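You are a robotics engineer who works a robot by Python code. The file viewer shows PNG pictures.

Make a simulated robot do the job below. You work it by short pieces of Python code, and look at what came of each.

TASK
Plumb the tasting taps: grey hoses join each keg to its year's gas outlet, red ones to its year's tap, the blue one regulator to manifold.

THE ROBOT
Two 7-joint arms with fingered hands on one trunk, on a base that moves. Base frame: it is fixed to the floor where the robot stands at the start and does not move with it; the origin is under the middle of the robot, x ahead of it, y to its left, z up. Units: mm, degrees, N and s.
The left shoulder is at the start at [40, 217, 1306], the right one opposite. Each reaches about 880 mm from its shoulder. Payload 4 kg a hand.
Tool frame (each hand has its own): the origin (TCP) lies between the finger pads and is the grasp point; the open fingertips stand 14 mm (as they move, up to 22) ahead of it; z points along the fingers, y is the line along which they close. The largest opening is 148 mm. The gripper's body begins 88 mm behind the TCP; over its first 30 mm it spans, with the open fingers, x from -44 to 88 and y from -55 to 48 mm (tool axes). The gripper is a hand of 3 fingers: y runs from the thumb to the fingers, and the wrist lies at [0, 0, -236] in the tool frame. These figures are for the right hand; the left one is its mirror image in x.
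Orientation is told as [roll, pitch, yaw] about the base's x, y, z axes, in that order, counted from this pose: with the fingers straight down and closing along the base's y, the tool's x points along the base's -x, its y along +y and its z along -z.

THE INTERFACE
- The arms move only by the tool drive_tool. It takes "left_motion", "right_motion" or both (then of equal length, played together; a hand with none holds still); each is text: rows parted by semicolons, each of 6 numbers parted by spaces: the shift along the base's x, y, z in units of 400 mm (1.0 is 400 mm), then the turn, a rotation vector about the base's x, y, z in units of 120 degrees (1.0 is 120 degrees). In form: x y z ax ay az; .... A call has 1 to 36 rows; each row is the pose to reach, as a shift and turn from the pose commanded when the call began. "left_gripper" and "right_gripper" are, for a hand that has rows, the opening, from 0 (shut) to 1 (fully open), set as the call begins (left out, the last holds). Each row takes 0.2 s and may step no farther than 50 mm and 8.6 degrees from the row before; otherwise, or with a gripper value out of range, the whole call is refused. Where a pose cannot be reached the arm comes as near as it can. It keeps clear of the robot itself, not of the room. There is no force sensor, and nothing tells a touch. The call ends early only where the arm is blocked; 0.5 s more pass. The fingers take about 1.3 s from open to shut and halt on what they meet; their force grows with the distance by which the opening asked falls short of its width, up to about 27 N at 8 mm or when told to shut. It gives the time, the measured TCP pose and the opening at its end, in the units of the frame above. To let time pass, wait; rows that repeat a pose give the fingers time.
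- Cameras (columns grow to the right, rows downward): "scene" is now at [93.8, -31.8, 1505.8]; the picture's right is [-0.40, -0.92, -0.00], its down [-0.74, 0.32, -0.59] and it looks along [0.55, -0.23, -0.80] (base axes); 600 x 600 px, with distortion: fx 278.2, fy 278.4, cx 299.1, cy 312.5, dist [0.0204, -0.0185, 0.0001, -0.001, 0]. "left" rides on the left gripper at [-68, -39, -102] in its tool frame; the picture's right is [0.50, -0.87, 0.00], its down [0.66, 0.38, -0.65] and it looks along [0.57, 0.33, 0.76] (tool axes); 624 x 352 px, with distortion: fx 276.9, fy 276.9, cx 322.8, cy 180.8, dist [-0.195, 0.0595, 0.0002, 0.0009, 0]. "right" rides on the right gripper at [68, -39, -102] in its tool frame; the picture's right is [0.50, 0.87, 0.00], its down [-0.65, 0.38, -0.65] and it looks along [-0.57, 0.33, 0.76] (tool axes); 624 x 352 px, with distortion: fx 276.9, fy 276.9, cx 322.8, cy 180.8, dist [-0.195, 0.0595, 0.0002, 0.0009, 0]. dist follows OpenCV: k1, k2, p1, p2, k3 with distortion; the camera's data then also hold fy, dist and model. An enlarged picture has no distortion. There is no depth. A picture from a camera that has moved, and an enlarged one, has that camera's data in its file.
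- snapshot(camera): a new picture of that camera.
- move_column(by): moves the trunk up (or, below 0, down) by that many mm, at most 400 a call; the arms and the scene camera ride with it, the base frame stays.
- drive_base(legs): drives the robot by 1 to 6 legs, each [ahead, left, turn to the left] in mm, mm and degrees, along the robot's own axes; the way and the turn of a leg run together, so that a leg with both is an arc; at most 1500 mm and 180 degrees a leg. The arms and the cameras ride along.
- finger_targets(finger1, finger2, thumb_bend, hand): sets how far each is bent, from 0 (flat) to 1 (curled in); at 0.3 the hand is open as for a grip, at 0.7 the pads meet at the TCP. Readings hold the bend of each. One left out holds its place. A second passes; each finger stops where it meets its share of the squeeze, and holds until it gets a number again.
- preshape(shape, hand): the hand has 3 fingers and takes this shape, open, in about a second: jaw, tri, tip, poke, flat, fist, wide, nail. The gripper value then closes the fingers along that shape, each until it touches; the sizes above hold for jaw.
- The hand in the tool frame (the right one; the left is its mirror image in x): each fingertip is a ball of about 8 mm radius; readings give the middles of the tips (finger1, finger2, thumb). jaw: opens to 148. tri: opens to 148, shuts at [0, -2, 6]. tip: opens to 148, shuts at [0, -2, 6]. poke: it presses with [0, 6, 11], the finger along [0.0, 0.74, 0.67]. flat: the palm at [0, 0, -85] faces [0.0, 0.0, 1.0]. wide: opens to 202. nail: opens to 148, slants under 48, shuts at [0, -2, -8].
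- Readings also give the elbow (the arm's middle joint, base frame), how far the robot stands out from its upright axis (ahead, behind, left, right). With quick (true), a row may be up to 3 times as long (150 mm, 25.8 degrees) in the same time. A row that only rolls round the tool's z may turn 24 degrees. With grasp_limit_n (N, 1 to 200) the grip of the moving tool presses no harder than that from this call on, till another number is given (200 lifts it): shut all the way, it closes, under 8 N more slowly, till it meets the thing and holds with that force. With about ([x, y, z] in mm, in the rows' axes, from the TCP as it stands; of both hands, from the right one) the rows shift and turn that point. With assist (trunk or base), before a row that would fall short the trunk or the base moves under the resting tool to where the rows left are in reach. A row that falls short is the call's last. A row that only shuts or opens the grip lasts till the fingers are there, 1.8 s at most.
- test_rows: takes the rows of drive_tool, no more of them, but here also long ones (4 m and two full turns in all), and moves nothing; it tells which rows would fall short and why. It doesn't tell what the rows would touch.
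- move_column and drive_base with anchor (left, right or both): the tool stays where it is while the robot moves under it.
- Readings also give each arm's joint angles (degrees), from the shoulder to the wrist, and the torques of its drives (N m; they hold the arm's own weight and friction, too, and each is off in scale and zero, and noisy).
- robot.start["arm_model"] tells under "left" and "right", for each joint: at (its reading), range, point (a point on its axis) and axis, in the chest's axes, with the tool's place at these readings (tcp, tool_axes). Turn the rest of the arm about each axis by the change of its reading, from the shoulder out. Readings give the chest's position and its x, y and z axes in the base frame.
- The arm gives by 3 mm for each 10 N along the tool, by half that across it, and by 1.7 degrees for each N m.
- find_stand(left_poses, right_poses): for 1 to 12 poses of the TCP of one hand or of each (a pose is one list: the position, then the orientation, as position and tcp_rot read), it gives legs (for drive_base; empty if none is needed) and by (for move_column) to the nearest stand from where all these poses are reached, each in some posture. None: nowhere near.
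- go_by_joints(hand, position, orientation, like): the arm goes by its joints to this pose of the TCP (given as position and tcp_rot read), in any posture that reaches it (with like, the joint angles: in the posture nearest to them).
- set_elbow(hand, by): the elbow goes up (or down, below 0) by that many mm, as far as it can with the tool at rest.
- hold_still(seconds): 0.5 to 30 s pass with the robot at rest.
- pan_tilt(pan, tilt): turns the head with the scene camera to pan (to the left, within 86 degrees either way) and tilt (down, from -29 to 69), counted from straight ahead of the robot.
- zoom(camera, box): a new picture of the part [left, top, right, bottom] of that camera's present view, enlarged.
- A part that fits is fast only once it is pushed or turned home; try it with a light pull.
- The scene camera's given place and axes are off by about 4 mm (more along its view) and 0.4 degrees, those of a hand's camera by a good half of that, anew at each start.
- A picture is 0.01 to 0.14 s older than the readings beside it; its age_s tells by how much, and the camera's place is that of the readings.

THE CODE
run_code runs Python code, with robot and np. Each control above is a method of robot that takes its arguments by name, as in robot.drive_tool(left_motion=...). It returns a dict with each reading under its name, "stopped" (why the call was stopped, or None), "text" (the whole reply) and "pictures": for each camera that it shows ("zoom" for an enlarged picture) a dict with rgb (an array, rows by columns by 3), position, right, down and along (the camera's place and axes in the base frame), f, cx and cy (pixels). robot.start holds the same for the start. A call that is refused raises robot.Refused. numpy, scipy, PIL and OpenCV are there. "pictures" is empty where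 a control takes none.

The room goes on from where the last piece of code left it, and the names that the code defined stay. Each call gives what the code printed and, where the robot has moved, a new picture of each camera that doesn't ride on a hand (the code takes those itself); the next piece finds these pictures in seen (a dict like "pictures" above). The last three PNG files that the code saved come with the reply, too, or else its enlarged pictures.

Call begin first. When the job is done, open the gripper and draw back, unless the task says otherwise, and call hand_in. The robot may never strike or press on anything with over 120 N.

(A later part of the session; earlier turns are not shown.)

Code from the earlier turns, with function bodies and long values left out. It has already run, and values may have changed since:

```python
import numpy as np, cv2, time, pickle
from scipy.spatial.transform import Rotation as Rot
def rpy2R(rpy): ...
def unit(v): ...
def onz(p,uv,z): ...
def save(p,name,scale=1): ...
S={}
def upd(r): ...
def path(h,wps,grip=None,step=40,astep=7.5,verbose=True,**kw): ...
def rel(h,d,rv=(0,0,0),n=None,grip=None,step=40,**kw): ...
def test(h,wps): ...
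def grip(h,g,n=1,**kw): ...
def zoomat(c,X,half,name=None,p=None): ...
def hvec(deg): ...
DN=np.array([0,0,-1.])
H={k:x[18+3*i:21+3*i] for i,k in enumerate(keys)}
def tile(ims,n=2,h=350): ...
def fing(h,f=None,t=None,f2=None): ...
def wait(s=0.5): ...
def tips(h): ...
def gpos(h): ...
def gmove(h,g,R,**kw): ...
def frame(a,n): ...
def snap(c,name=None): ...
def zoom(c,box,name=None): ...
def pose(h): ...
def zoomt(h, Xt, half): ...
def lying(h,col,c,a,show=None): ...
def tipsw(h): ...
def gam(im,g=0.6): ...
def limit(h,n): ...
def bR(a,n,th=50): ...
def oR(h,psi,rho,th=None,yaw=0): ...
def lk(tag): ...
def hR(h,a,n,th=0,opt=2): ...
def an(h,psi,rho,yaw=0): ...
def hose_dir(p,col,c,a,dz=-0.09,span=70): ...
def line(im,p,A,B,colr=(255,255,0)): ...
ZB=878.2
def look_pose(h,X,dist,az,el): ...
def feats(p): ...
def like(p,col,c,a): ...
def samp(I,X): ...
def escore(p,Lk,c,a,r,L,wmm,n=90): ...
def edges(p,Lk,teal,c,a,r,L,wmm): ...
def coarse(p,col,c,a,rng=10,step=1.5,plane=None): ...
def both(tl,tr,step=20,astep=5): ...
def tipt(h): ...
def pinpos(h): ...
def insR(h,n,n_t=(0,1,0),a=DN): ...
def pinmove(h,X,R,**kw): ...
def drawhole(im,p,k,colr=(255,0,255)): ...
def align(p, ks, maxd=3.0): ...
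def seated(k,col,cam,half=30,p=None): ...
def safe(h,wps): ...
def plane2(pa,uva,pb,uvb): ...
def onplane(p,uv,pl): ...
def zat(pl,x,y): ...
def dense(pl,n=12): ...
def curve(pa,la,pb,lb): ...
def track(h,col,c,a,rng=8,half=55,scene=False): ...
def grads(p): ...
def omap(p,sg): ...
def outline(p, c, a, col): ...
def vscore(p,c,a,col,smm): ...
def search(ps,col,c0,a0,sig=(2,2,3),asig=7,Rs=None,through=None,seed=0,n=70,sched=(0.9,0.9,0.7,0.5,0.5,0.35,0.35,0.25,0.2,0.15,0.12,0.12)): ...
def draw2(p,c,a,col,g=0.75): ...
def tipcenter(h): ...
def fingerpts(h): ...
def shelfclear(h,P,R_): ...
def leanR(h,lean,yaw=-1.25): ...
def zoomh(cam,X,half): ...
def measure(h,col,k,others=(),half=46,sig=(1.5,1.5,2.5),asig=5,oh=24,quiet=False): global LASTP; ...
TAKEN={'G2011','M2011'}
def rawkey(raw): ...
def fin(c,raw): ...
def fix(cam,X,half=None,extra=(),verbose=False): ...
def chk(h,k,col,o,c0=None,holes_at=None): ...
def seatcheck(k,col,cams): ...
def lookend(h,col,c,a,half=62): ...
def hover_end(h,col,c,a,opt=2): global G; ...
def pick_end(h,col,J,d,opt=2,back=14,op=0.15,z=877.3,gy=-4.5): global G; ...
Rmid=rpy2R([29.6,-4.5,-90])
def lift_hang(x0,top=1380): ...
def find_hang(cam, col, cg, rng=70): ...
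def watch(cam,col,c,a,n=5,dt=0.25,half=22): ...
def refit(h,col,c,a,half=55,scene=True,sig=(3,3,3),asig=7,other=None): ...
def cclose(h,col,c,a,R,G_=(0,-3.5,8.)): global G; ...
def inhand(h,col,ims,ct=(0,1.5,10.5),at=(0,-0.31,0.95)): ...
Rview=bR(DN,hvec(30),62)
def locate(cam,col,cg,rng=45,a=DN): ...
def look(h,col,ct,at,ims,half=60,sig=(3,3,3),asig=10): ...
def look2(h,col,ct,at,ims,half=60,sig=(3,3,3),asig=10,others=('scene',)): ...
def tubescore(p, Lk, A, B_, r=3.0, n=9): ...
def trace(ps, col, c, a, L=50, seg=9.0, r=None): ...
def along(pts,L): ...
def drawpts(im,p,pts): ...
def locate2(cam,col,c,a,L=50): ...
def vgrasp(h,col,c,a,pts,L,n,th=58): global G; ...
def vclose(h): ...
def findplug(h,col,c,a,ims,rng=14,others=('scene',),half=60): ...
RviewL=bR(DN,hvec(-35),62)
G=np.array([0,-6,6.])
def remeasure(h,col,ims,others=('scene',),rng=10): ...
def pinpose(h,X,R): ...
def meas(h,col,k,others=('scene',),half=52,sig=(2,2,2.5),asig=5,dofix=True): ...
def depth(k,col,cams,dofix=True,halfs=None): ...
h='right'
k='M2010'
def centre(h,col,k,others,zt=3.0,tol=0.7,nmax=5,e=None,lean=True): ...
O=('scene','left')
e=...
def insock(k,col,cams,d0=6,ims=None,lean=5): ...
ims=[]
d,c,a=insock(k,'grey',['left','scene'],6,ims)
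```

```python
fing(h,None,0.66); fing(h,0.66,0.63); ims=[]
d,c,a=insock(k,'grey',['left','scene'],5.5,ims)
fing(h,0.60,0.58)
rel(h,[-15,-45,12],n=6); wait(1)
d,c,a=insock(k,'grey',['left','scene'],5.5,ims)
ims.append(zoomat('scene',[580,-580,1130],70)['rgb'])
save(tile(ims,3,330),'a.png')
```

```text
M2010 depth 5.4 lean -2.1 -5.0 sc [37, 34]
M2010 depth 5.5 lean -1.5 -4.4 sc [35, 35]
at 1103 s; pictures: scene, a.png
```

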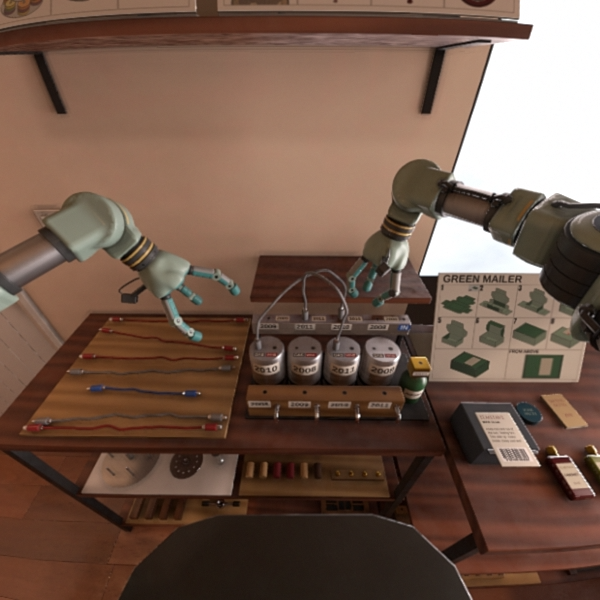

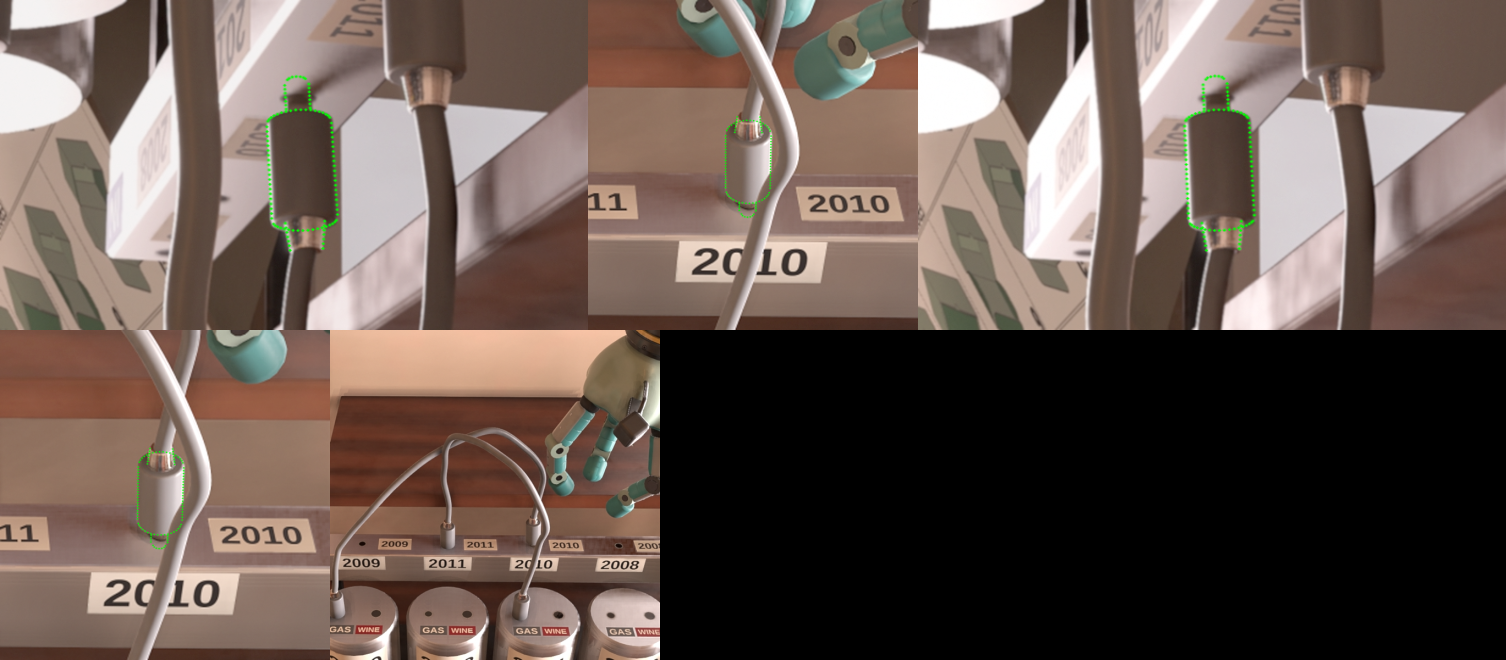

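```python
P,R_=pose(h); wp=[(P+[-25,-45,40],R_)]; safe(h,wp); path(h,wp,step=20,verbose=False)
def mkfork(h):
    global G
    fing(h,0.5,0.5); fing(h,t=1.0); fing(h,0.664); T=tips(h); G=(T[0]+T[1])/2; G[0]=0; print('fork',T.ravel(),G)
mkfork(h); cM,aM=c,a
for th in (47,40):
  for yaw in (-1,12,22,32):
    R=bR(DN,hvec(yaw),th); g=c-a*21
    s=[shelfclear(h,g+[0,0,dz]-R@G,R) for dz in (0,-8)]
    t=test(h,[(g-60*hvec(yaw)+[0,0,40]-R@G,R),(g-R@G,R),(g-[0,0,15]-R@G,R)])
    print(th,yaw,np.round(s,1),t[:110].replace('\n',' '))
```

```text
fork [ 13.4   7.1   6.2 -12.5   8.    5.9   0.2  28.3 -38.9] [0.   7.55 6.05]
47 -1 [-0.9  2.3] every row is in reach right fingertips at the last pose, as now bent (base frame): [[618.0, -616.0, 1057.0], [
47 12 [-4.  -2.1] every row is in reach right fingertips at the last pose, as now bent (base frame): [[615.0, -617.0, 1057.0], [
47 22 [-6.9 -5.8] every row is in reach right fingertips at the last pose, as now bent (base frame): [[613.0, -617.0, 1057.0], [
47 32 [-9.8 -9.8] every row is in reach right fingertips at the last pose, as now bent (base frame): [[611.0, -618.0, 1057.0], [
40 -1 [-0.5  3.4] every row is in reach right fingertips at the last pose, as now bent (base frame): [[618.0, -616.0, 1057.0], [
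40 12 [-3.5 -0.6] every row is in reach right fingertips at the last pose, as now bent (base frame): [[615.0, -616.0, 1057.0], [
40 22 [-6.2 -4.2] every row is in reach right fingertips at the last pose, as now bent (base frame): [[613.0, -617.0, 1057.0], [
40 32 [-8.9 -8.3] every row is in reach right fingertips at the last pose, as now bent (base frame): [[611.0, -618.0, 1057.0], [
at 1108 s; pictures: scene
```

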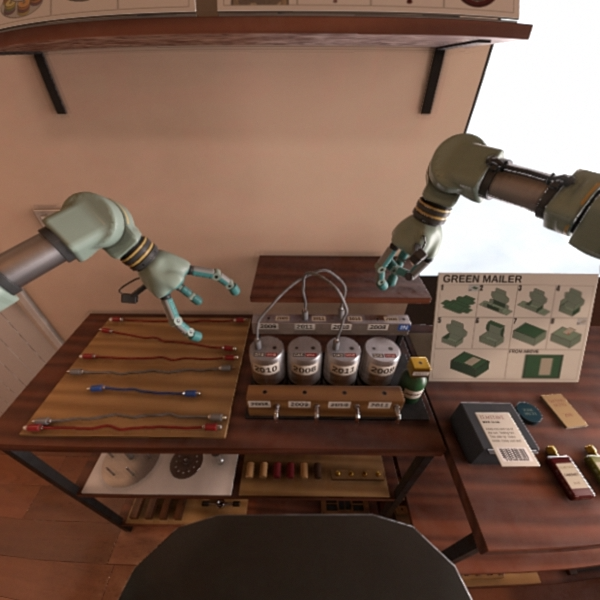

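```python
R=bR(DN,hvec(1),47); g=cM-aM*21
wp=[(g+[-70,-100,60]-R@G,R),(g+[-30,-85,4]-R@G,R),(g+[-25,-45,2]-R@G,R)]; safe(h,wp); path(h,wp,step=14); wait(0.5)
ims=[zoomat('scene',[560,-620,1110],70)['rgb']]
gmove(h,g+[-24,0,1],R,step=8); wait(0.7)
ims+=[zoomat('scene',[560,-620,1110],70)['rgb'],gam(snap('left')['rgb']),gam(snap('right')['rgb'])]
d,c,a=insock(k,'grey',['left','right'],5.5,ims)
save(tile(ims,3,330),'a.png')
```

```text
right at [ 581.4 -674.6 1073.2] rpy [ 43.   -0.4 -89.1] err [-0.12 -1.99 -1.32] 0.4 gap 35.7
right at [ 584.3 -627.6 1073.7] rpy [ 42.9   0.2 -89.1] err [1.78 0.01 0.18] 0.2 gap 35.9
M2010 depth 5.2 lean -2.3 -4.1 sc [32, 28]
at 1115 s; pictures: scene, a.png
```

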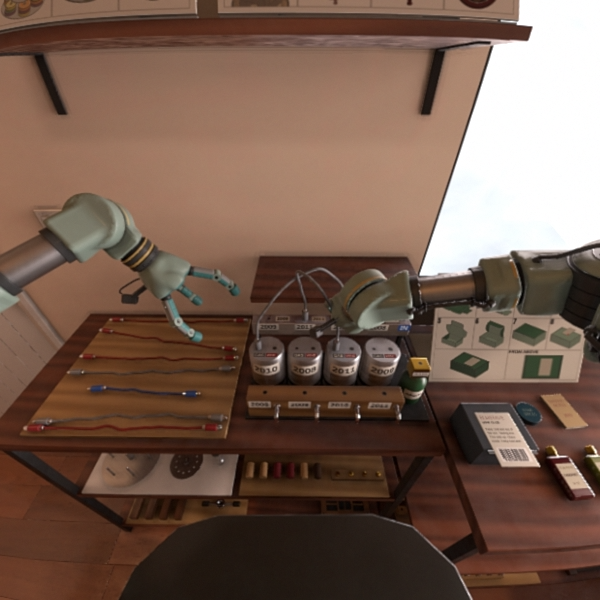

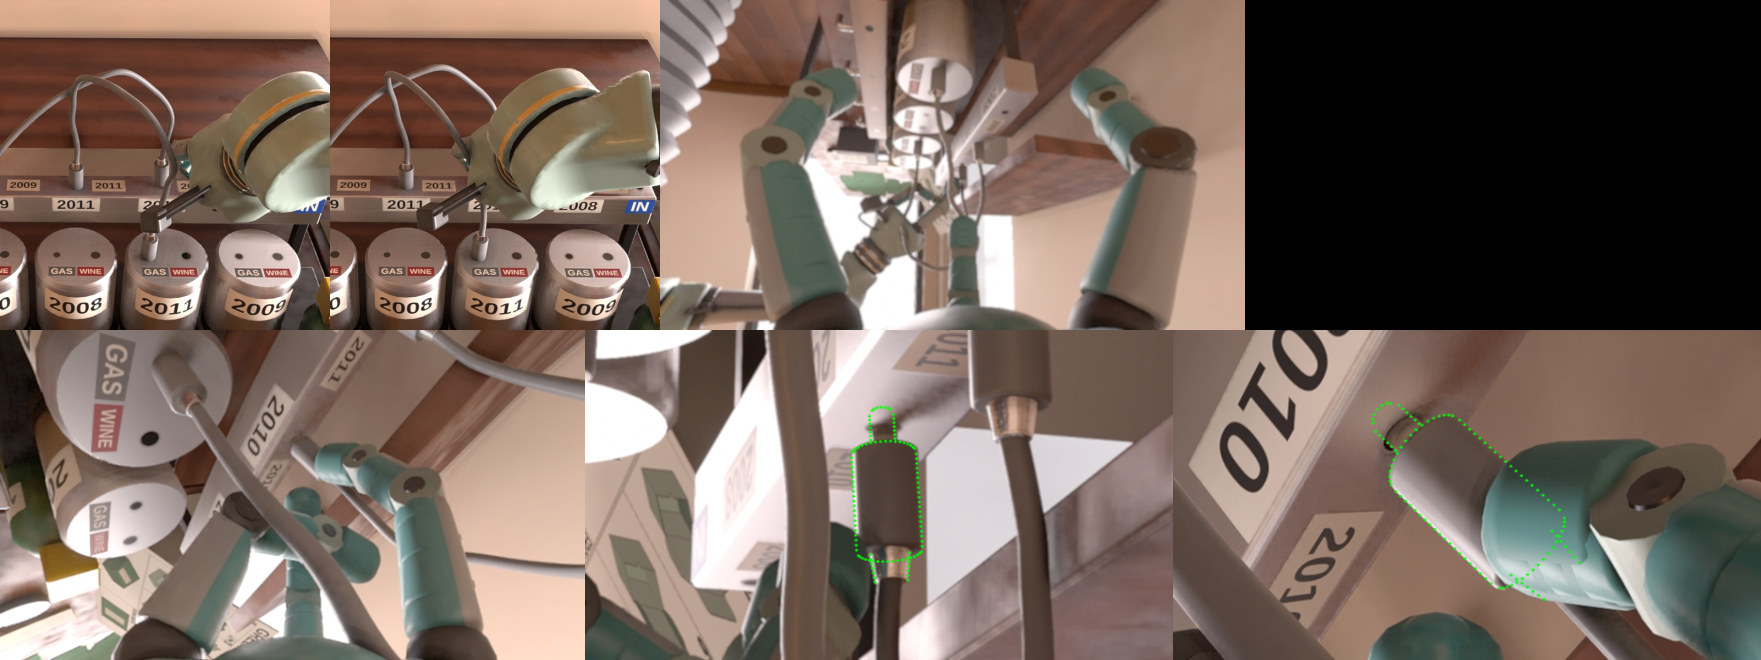

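```python
def gnow(h,k):
    fix(h,H[k]+[-20,0,0],100); V=zoomt(h,G,50); P,R_=V['tcp']; return P+R_@G
g=c-a*21; e=gnow(h,k)-g; print(e)
rel(h,[-e[0]-12,-e[1],-e[2]],n=4); wait(0.5); e=gnow(h,k)-g; print(e)
rel(h,[-e[0]-0.5,-e[1],-e[2]],n=4); wait(0.5); e=gnow(h,k)-g; print(e)
ims=[]; d,c,a=insock(k,'grey',['left','right'],5.5,ims); print(S[h+'_joint torques'][:4],tips(h).ravel())
save(tile(ims,2,400),'a.png')
```

```text
[-22.04   0.26   0.94]
[-12.69   0.34   0.06]
[-0.7   0.87  0.82]
M2010 depth 5.1 lean -0.7 -3.9 sc [32, 38]
[19.44, -0.21, 6.5, 0.29] [ 13.4   7.1   6.2 -12.8   7.    6.3  -0.4  29.3 -38.6]
at 1119 s; pictures: scene, a.png
```

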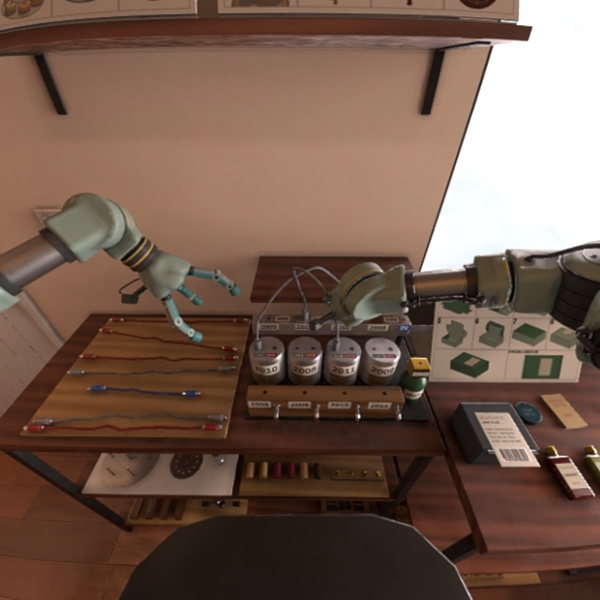

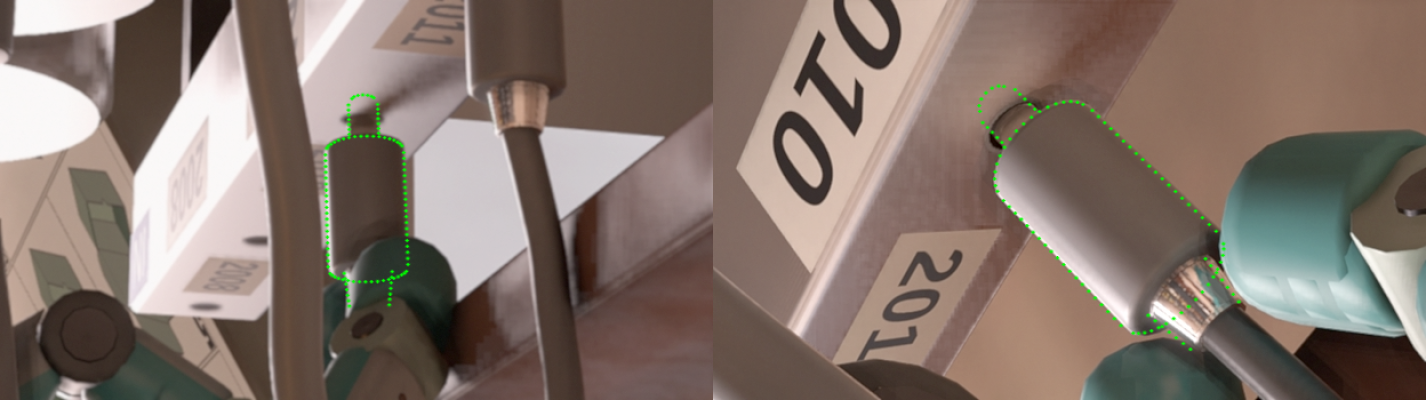

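```python
fing(h,0.695); ims=[]
def forkpush(h,k,col,cams,ims,d=5,nmax=7,step=4):
    t0=S[h+'_joint torques'][0]; tot=0
    for i in range(nmax):
        e=gnow(h,k)-H[k]
        rel(h,[np.clip(-e[0]-0.5,-2,2)*0.7,np.clip(-e[1],-2,2)*0.7,-step],n=3); wait(0.5); tot+=step
        im=[]; d,c,a=insock(k,col,cams,min(11,d+1.5),im,lean=3); dt=t0-S[h+'_joint torques'][0]
        print('  G',gnow(h,k)-H[k],'dtq %.1f'%dt,tips(h)[:2].ravel())
        if d>11.0 and dt>7.5 or dt>12: break
        if d>11: step=3
    ims+=im; return d,tot
d,tot=forkpush(h,k,'grey',['left','right'],ims); save(tile(ims,2,400),'a.png')
```

```text
M2010 depth 6.2 lean 1.0 -4.4 sc [14, 29]
  G [ 0.49  2.19 39.28] dtq 3.2 [11.5  5.9  6.6 -8.9  5.6  5.7]
M2010 depth 7.8 lean 2.3 -0.7 sc [8, 29]
  G [-0.58  1.11 38.14] dtq 6.2 [  8.3   5.    5.7 -11.    4.4   5.1]
M2010 depth 11.6 lean 0.8 -0.2 sc [12, 30]
  G [-0.54  0.66 33.57] dtq 4.7 [ 9.4  6.   5.1 -8.5  5.2  5.7]
M2010 depth 11.8 lean 0.8 0.5 sc [13, 27]
  G [ 0.85  0.29 34.03] dtq 8.1 [ 9.8  5.1  5.7 -9.3  4.4  6.2]
at 1127 s; pictures: scene, a.png
```

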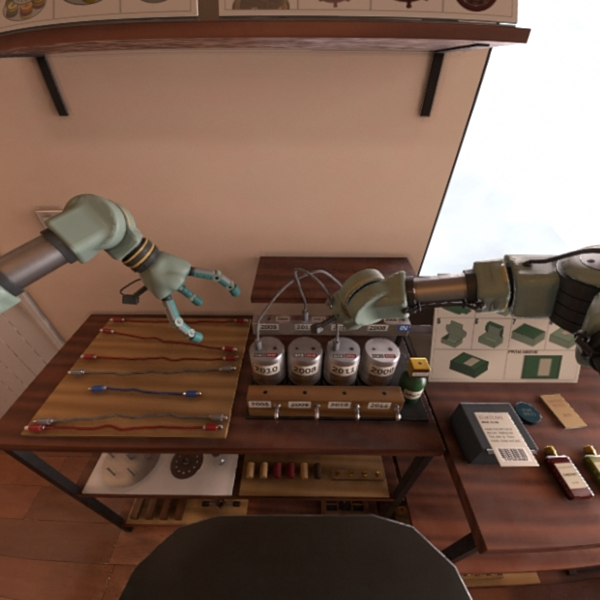

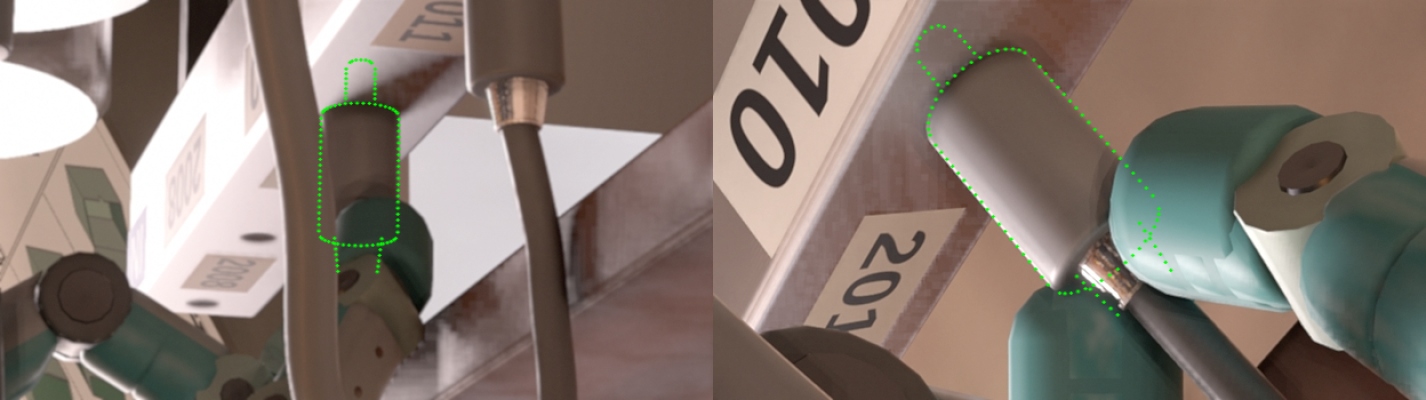

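```python
TAKEN.add('M2010')
rel(h,[0,0,9],n=3); fing(h,0.62); g=H[k]+[0,0,38]
wp=[(g+[-27,0,1]-R@G,R),(g+[-30,-45,3]-R@G,R),(g+[-35,-90,8]-R@G,R),(g+[-80,-110,70]-R@G,R)]; safe(h,wp); path(h,wp,step=12); 
upd(robot.preshape(shape='jaw',hand=h)); ims=[]
for kk in ('M2010','M2011','G2011'): insock(kk,'grey',['left','scene'],11.3,ims,lean=2)
save(tile(ims,4,280),'a.png')
```

```text
right at [ 526.6 -742.5 1142.4] rpy [ 43.1  -0.1 -88.8] err [ 1.08 -1.49  1.49] 0.2 gap 35.7
M2010 depth 11.8 lean -0.5 0.2 sc [28, 31]
M2011 depth 11.7 lean -2.6 -1.1 sc [32, 40]
G2011 depth 11.6 lean -0.5 -1.1 sc [32, 38]
at 1136 s; pictures: scene, a.png
```

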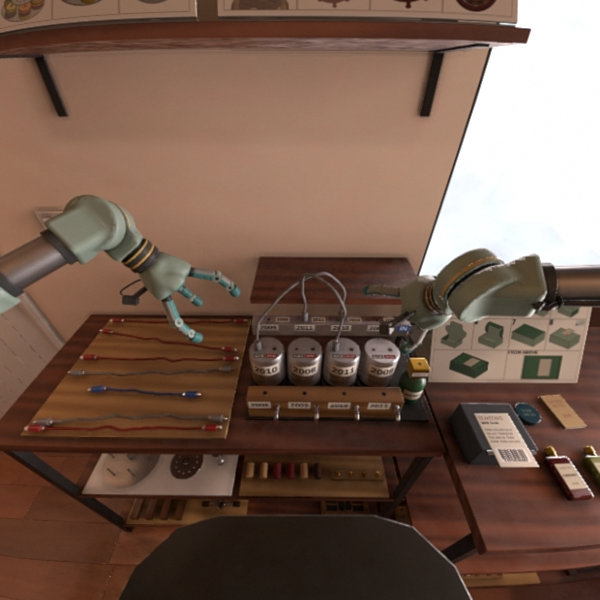

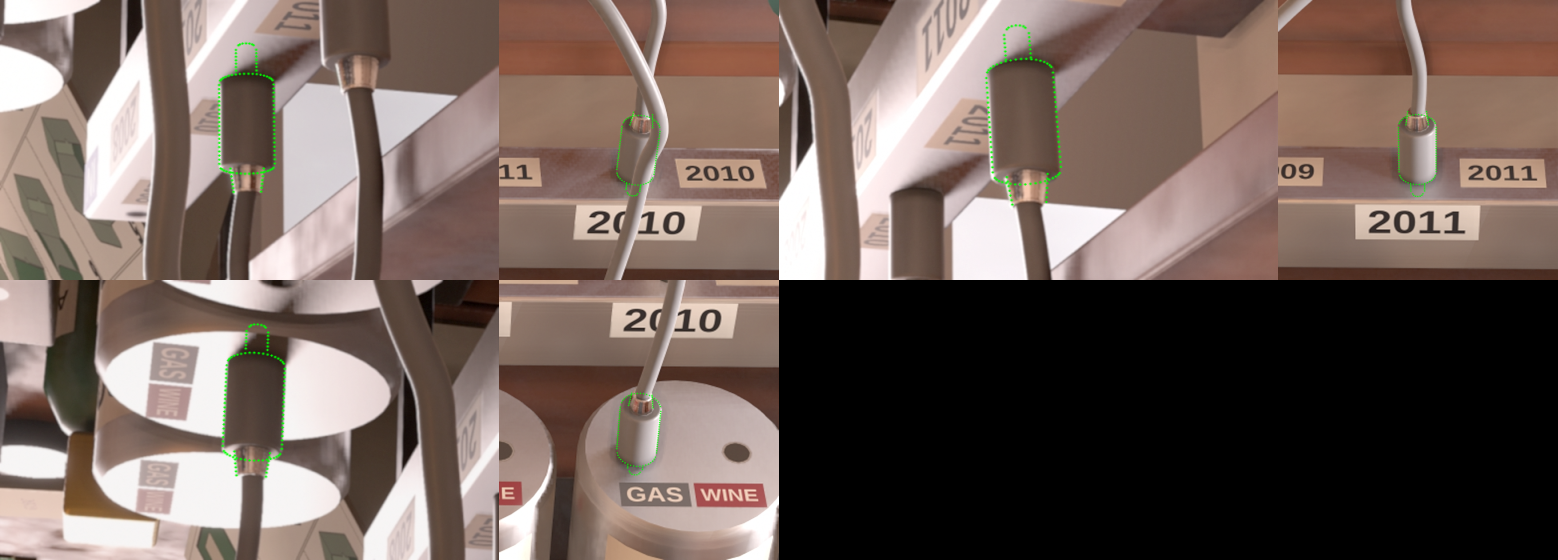

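```python
def goto_base(x,y,hd=0):
    bx,by,bh=S['robot x, y, heading']; t=np.radians(bh); dx,dy=x-bx,y-by
    r=upd(robot.drive_base(legs=[[float(dx*np.cos(t)+dy*np.sin(t)),float(-dx*np.sin(t)+dy*np.cos(t)),float(hd-bh)]])); print('base',S['robot x, y, heading'],r.get('stopped'))
def park():
    bx,by,bh=S['robot x, y, heading']
    tr=(np.array([bx+410,by-246,1190.]),Rview); tl=(np.array([bx+470,by+214,1170.]),rpy2R([0,0,-90]))
    safe('right',[tr]); safe('left',[tl]); path('right',[tr],grip=0.4,step=30); path('left',[tl],grip=0.4,step=30)
park(); goto_base(-2,-94); wait(0.5)
Zb=zoomat('scene',[580,-100,878],110); save(tile([Zb['rgb']],1,800),'a.png')
```

```text
right at [ 367.9 -757.1 1190.7] rpy [ 28.2  -0.1 -60.1] err [-0.8 -0.6  0.7] 0.2 gap 58.7
left at [ 427.2 -297.4 1170. ] rpy [  0.    0.  -90.2] err [-1.5 -0.9  0. ] 0.2 gap 59.2
base [-3.7, -105.5, 0.2] None
at 1146 s; pictures: scene, a.png
```

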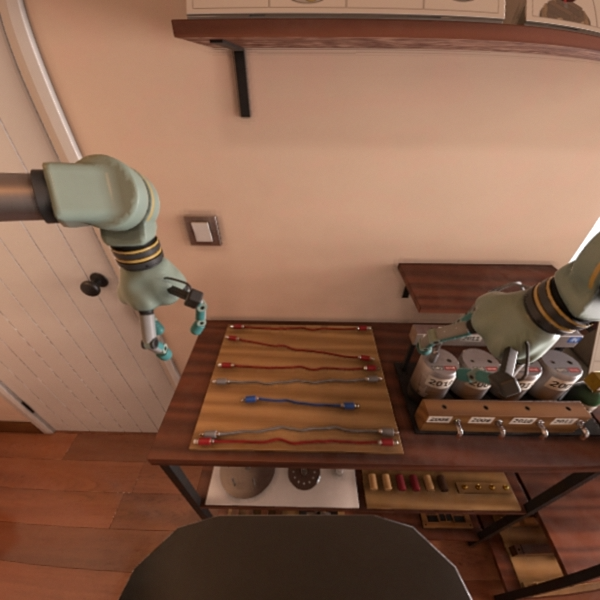

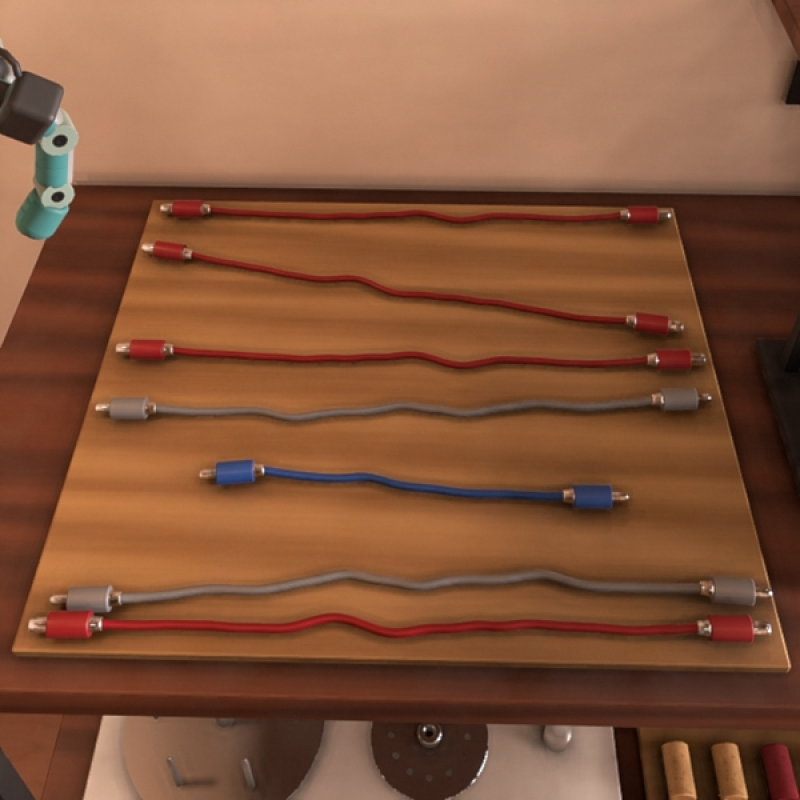

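```python
c=onz(Zb,np.array([129,408])*0.75,ZB); print(c)
c,a,J,d,im=hover_end('left','grey',c,np.array([0,1.,0])); save(im,'a.png')
```

```text
[573.94 104.71 878.2 ]
left at [577.8  66.2 927.3] rpy [  0.   -0.2 -90.1] err [-0.64 -0.51  1.1 ] 0.2 gap 62.4
plug [574.91 104.27 878.14] [0.   1.   0.03] 59.5 J [574.86  83.58 877.45] d [-0.01 -1.   -0.09] score 0.89
at 1149 s; pictures: scene, a.png
```

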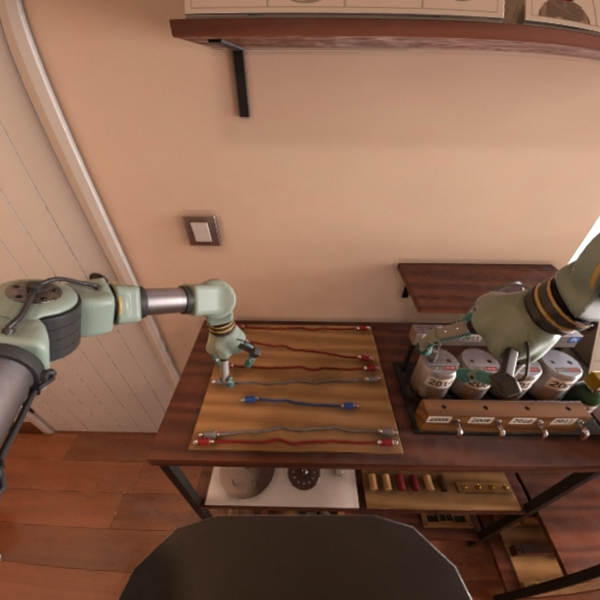

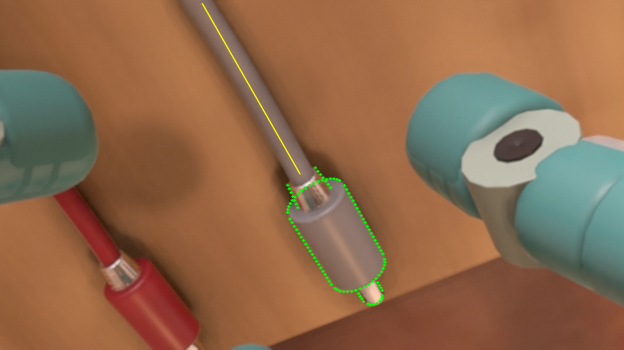

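```python
ims=pick_end('left','grey',J,d); save(tile(ims,3,300),'a.png')
```

```text
[-1.11 -1.39 13.75]
[-0.52 -0.27 -0.27] [878.85 876.92 876.73]
[-5.8  5.   5.6  4.   4.4  3.6 -0.3 -9.   6.8] 0.2
[-5.7  5.5  6.3  3.8  3.3  3.7  0.1 -9.3  6.7] 0.2
at 1159 s; pictures: scene, a.png
```

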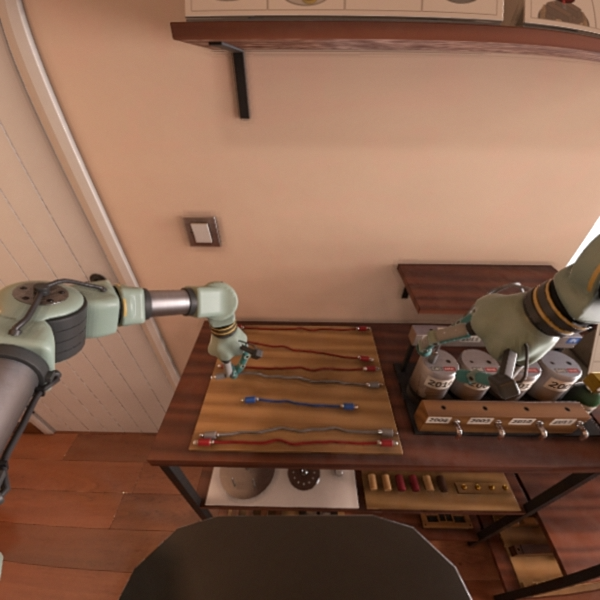

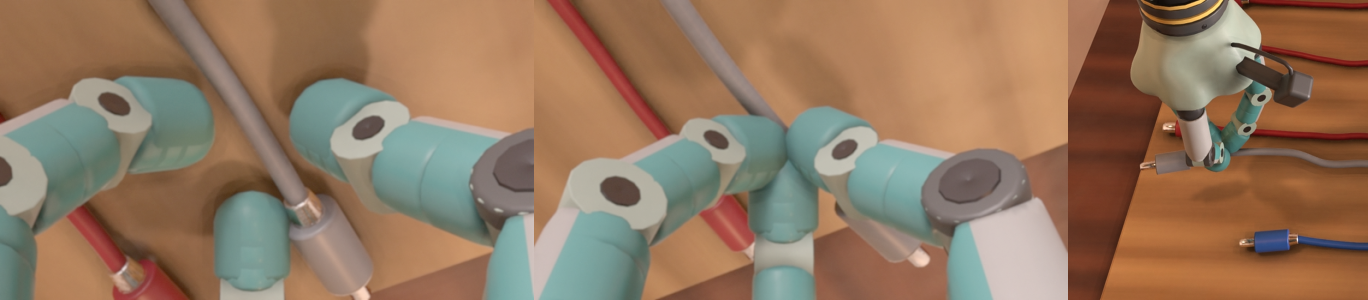

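```python
lift_hang(570,top=1380)
wp=[(np.array([415,-320,1125.]),Rview)]; safe('right',wp); path('right',wp,grip=0.5,step=25); wait(12)
c,a,ims,s=locate('right','grey',np.array([530,-185,1030.]),rng=55)
if s>25: c,a,pts,ims=locate2('right','grey',c,a)
save(tile(ims,2,450),'a.png')
```

```text
left at [ 496.2  -89.4 1381.6] rpy [  49.6   -6.6 -108.5] err [-3.8  0.6  1.6] 0.2 gap 0.2
right at [ 416.  -320.7 1126.9] rpy [ 28.    0.  -59.6] err [ 1.  -0.7  1.9] 0.4 gap 73.0
located [ 491.57 -190.76 1030.56] [-0.04 -0.01 -1.  ] [46.3, 46.0] t -24.0 12.912019491195679
plug [ 491.52 -190.81 1030.51] [-0.03 -0.   -1.  ] [45.9, 47.5] trace 1.97 [[0.6, 0.1, 20.7], [1.7, -0.7, 29.6], [2.7, -1.4, 38.5], [3.8, -1.4, 47.4], [4.8, -1.4, 56.4], [5.1, -0.5, 65.3], [5.4, -0.5, 74.3]]
at 1187 s; pictures: scene, a.png
```

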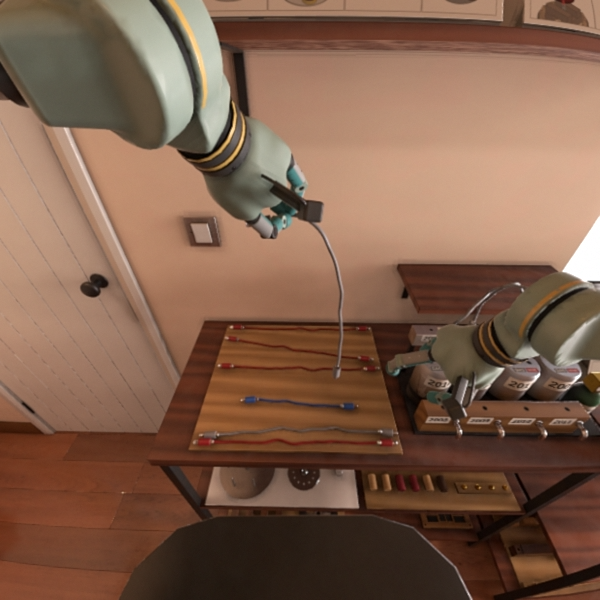

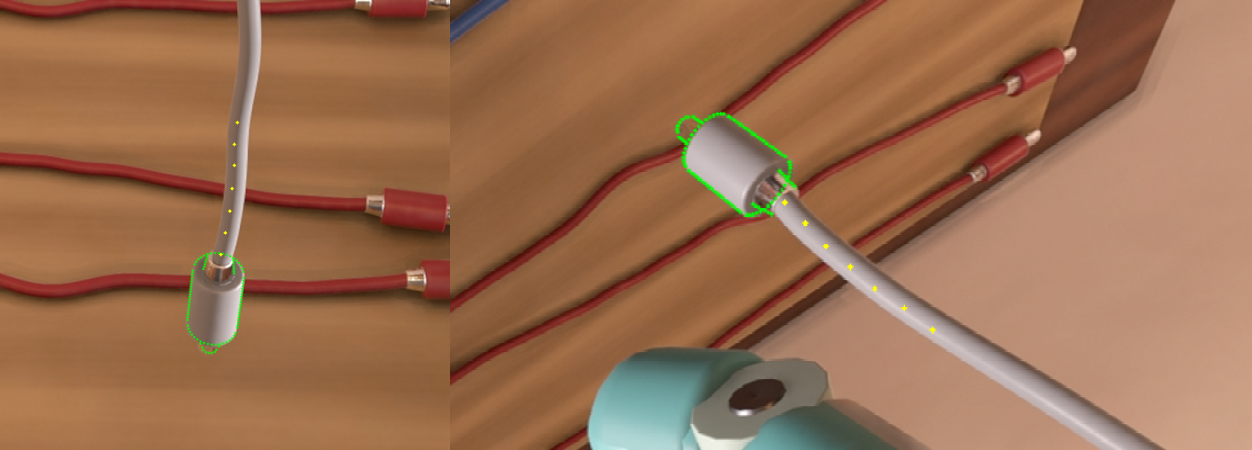

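```python
h='right'
try:
    c,R,ims=vgrasp(h,'grey',c,a,pts,46,hvec(35))
except RuntimeError as ex: print(ex); ims=None
if ims: save(tile(ims,2,300),'a.png')
```

```text
right at [ 471.7 -205.5 1095.3] rpy [ 29.5   0.  -55.5] err [-1.96  2.4  -1.77] 0.6 gap 59.2
plug [ 494.55 -191.09 1031.24] [-0.06 -0.01 -1.  ] [48.6] tool [-0.94 -8.2  70.18] [ 0.02 -0.54  0.84]
err [-0.52 -0.78 -1.45]
at 1195 s; pictures: scene, a.png
```

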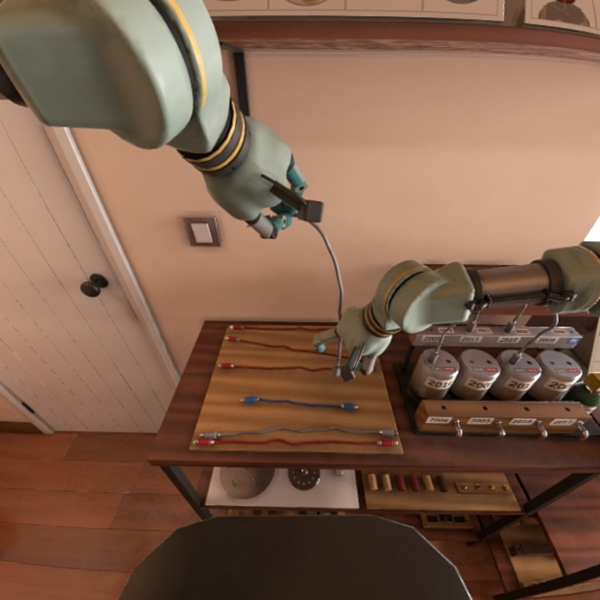

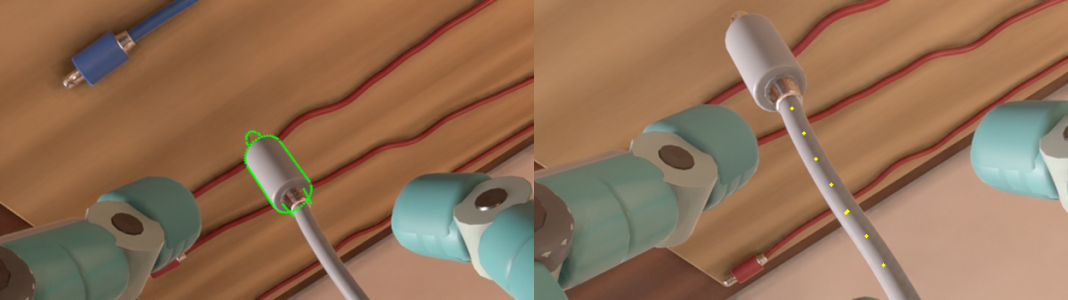

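```python
def toarch(zr=1230,pl=(530,-105,1110)):
    Rr=bR(DN,hvec(70),62); Pr=np.array([500,-270,float(zr)]); safe('right',[(Pr,Rr)])
    p0,R0r=pose('right'); Rh=Rot.from_rotvec(0.45*Rot.from_matrix(Rr@R0r.T).as_rotvec()).as_matrix()@R0r
    pL=pose('left')[0]; pl=np.array(pl,float)
    both((pL+(pl-pL)*0.35+[0,20,0],Rmid),(p0+(Pr-p0)*0.45,Rh),step=14,astep=4)
    both((pl,rpy2R([0,0,-90])),(Pr,Rr),step=14,astep=4); wait(1)
vclose(h); ims=[]; P,R_=pose(h)
c,a=findplug(h,'grey',P+R_@np.array([0,-22,59]),R_@unit([0,-0.3,0.95]),ims,rng=22,others=(),half=70)
ims.append(gam(zoomt(h,[0,0,0],70)['rgb']))
toarch(); remeasure(h,'grey',ims,rng=16); print(tips(h).ravel()); save(tile(ims,2,300),'a.png')
```

```text
tips [  6.8   7.5   6.4  -7.1   5.1   5.6  -0.2 -11.6   8. ] [0.69, 0.7, 0.7]
plug [ 510.65 -180.87 1036.48] [-0.12 -0.06 -0.99] [51.0] tool (array([  3.32, -16.66,  58.13]), array([ 0.03, -0.61,  0.79]))
left at [ 508.5  -76.1 1285.7] err [-0.57 -1.37 -0.12] 0.3 q [ 133.   19. -108.  108.  122.  -82.  111.] elbow [ 301.  203. 1534.]
right at [ 501.2 -227.4 1157.8] err [ 0.93 -0.53  1.93] 0.5 q [ 111.   46. -104.  118.  110.  -66.   40.] elbow [ 296. -564. 1388.]
left at [ 530.3 -104.7 1110.1] err [0.3 0.3 0.1] 0.3 q [ 110.    7. -112.   80.  139.  -90.   92.] elbow [ 386.  130. 1406.]
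right at [ 499.3 -270.9 1228.5] err [-0.7 -0.9 -1.5] 0.4 q [114.  50. -97. 105. 138. -83.   8.] elbow [ 277. -582. 1398.]
plug [ 494.88 -254.94 1168.31] [-0.04  0.01 -1.  ] [32.4, 53.3] tool (array([ 10.98, -16.68,  58.95]), array([ 0.04, -0.47,  0.88]))
[  7.2   6.    6.2  -7.9   4.7   6.4  -0.4 -11.7   8.1]
at 1212 s; pictures: scene, a.png
```

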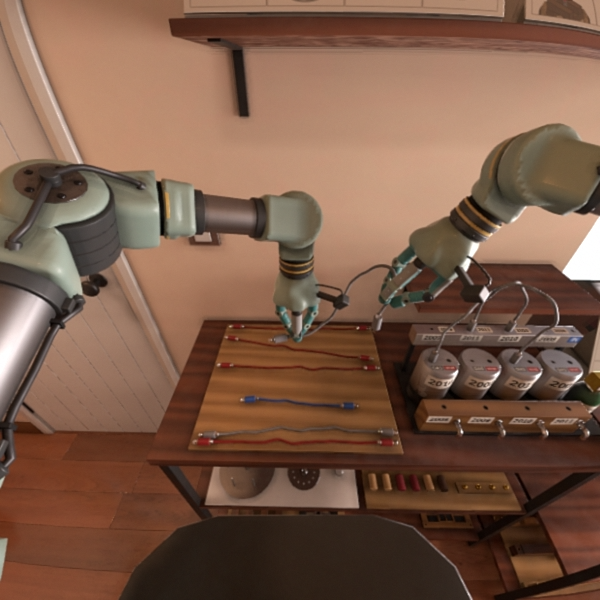

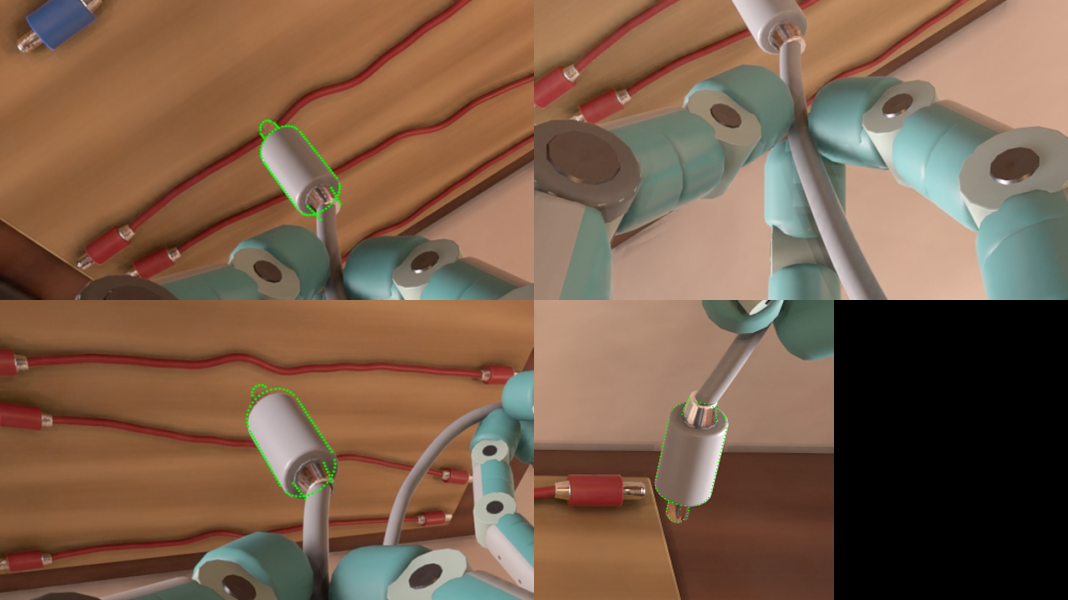

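```python
def release_left():
    grip('left',0.3,3); wait(0.5); rel('left',[0,35,15],n=5)
    wp=[(np.array([430,-20,1130.]),RviewL)]; safe('left',wp); path('left',wp,grip=0.5,step=20); wait(14)
release_left(); print(tips('right').ravel())
c,a,ims,s=locate('left','grey',np.array([560,-180,985.]),rng=55)
if s>25: c,a,pts,ims=locate2('left','grey',c,a,L=25)
save(tile(ims,2,400),'a.png')
```

```text
left at [ 430.1  -17.7 1129.7] rpy [  27.7   -0.2 -125.2] err [ 0.1  2.3 -0.3] 0.4 gap 73.2
[  7.2   6.    6.2  -8.3   5.5   5.8  -0.4 -11.7   8.1]
located [ 612.85 -231.99  961.04] [-0.08  0.05 -1.  ] [49.2, 23.0] t 56.0 13.677080631256104
at 1234 s; pictures: scene, a.png
```

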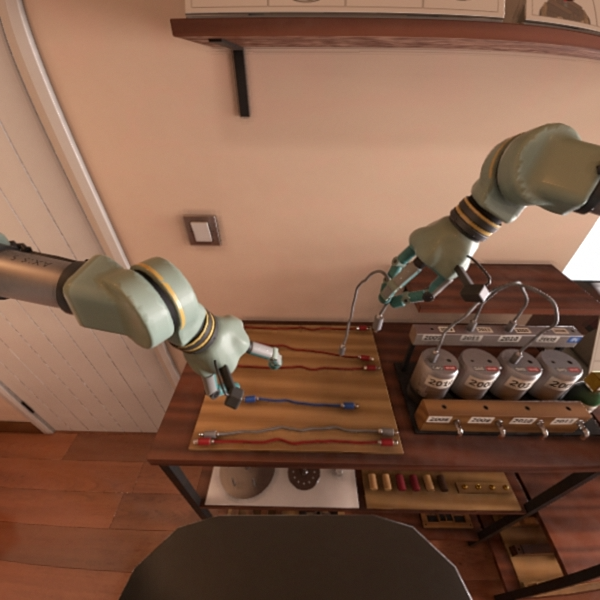

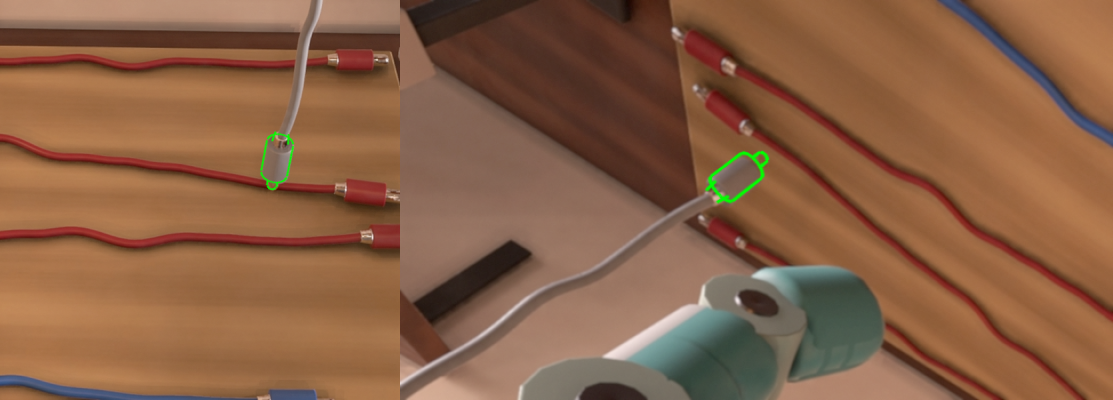

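```python
dv=np.array([-15,35,25.]); rel('right',dv,n=10); wait(12)
c,a,ims,s=locate('left','grey',c+dv,rng=12)
c,a,pts,ims=locate2('left','grey',c,a,L=25)
h='left'; c,R,im=vgrasp(h,'grey',c,a,pts,13,hvec(-45)); save(tile(ims+im,2,300),'a.png')
```

```text
located [ 590.86 -191.39  992.45] [-0.07  0.05 -1.  ] [49.9, 47.1] t -6.0 5.722785472869873
plug [ 590.5  -191.26  992.78] [-0.08  0.05 -1.  ] [51.1, 45.0] trace 1.55 [[1.6, -1.0, 20.6], [1.5, -3.0, 29.4], [1.4, -4.2, 38.3], [2.1, -5.4, 47.2], [2.8, -5.8, 56.2]]
plug [ 589.99 -191.03  993.05] [-0.07  0.06 -1.  ] [51.7] tool [-0.2   4.65 38.67] [-0.08 -0.55  0.83]
err [-1.28  1.22  2.24]
at 1259 s; pictures: scene, a.png
```

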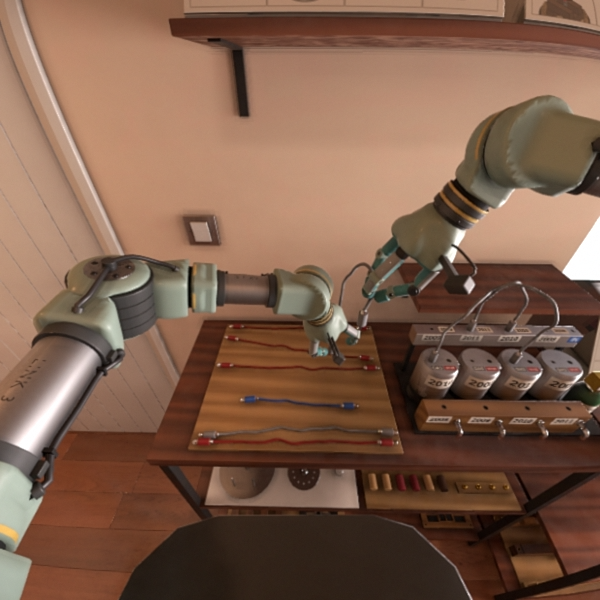

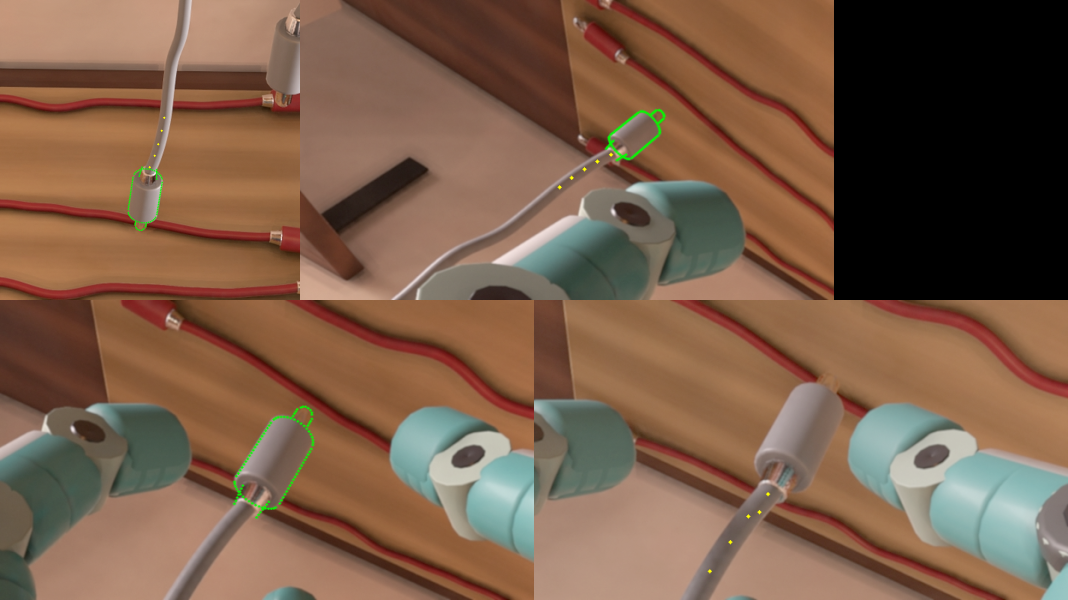

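```python
def closecollar(h,col,c,a,ims):
    c,a=findplug(h,col,c,a,[],rng=6,others=(),half=60)
    e=c-a*24.5-gpos(h); print(e); rel(h,e*0.8,n=2); wait(1.5)
    vclose(h); P,R_=pose(h)
    return findplug(h,col,P+R_@np.array([0,-11,31]),R_@unit([0,-0.3,0.95]),ims,rng=10,others=(),half=60)
ims=[]; c,a=closecollar('left','grey',c,a,ims)
def carry(zl=1290,zr=1335):
    Rl=insR('left',hvec(-45)); Rr=insR('right',hvec(50))
    tl=(np.array([520,-5,float(zl)]),Rl); tr=(np.array([535,-215,float(zr)]),Rr)
    safe('left',[tl]); safe('right',[tr])
    pl,Rl0=pose('left'); pr,Rr0=pose('right')
    both((pl+[-25,110,60],Rl0),(pr+[15,-5,15],Rr0),step=14,astep=4); both(tl,tr,step=14,astep=4)
carry(); remeasure('left','grey',ims); remeasure('right','grey',ims,rng=16); save(tile(ims,3,280),'a.png')
```

```text
plug [ 589.8  -190.6   994.03] [-0.05  0.04 -1.  ] [53.2] tool (array([ -1.32, -19.94,  28.84]), array([-0.08, -0.53,  0.84]))
[ 0.91  0.41 -2.31]
tips [ -6.6   4.4   6.3   6.9   6.4   5.9  -0.1 -12.7   8. ] [0.7, 0.69, 0.7]
plug [ 597.63 -198.16  993.6 ] [ 0.28 -0.21 -0.94] [33.9] tool (array([-1.32, -8.84, 30.4 ]), array([-0.01, -0.14,  0.99]))
left at [ 568.8  -84.8 1086.3] err [ 1.6  -0.83  1.76] 0.1 q [  98.   26. -102.  102.   94.  -69.   55.] elbow [ 376.  243. 1339.]
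right at [ 499.4 -239.4 1268.5] err [-0.4  0.5  1.3] 0.1 q [118.  45. -96. 102. 142. -85.  12.] elbow [ 286. -559. 1423.]
left at [ 519.1   -2.8 1288.4] err [-0.9  2.2 -1.6] 0.2 q [ 125.   25. -104.   87.  151. -104.   46.] elbow [ 320.  244. 1487.]
right at [ 534.8 -215.7 1335.4] err [-0.2 -0.7  0.4] 0.1 q [ 130.   36. -103.   95.  139.  -84.   34.] elbow [ 285. -512. 1490.]
plug [ 519.59    0.2  1257.81] [ 0.18  0.12 -0.98] [22.4, 43.7] tool (array([ 3.08, -6.89, 29.16]), array([ 0.19, -0.09,  0.98]))
plug [ 537.32 -201.77 1274.28] [-0.02 -0.01 -1.  ] [41.0, 50.0] tool (array([  9.64, -18.8 ,  58.85]), array([ 0.05, -0.49,  0.87]))
at 1275 s; pictures: scene, a.png
```

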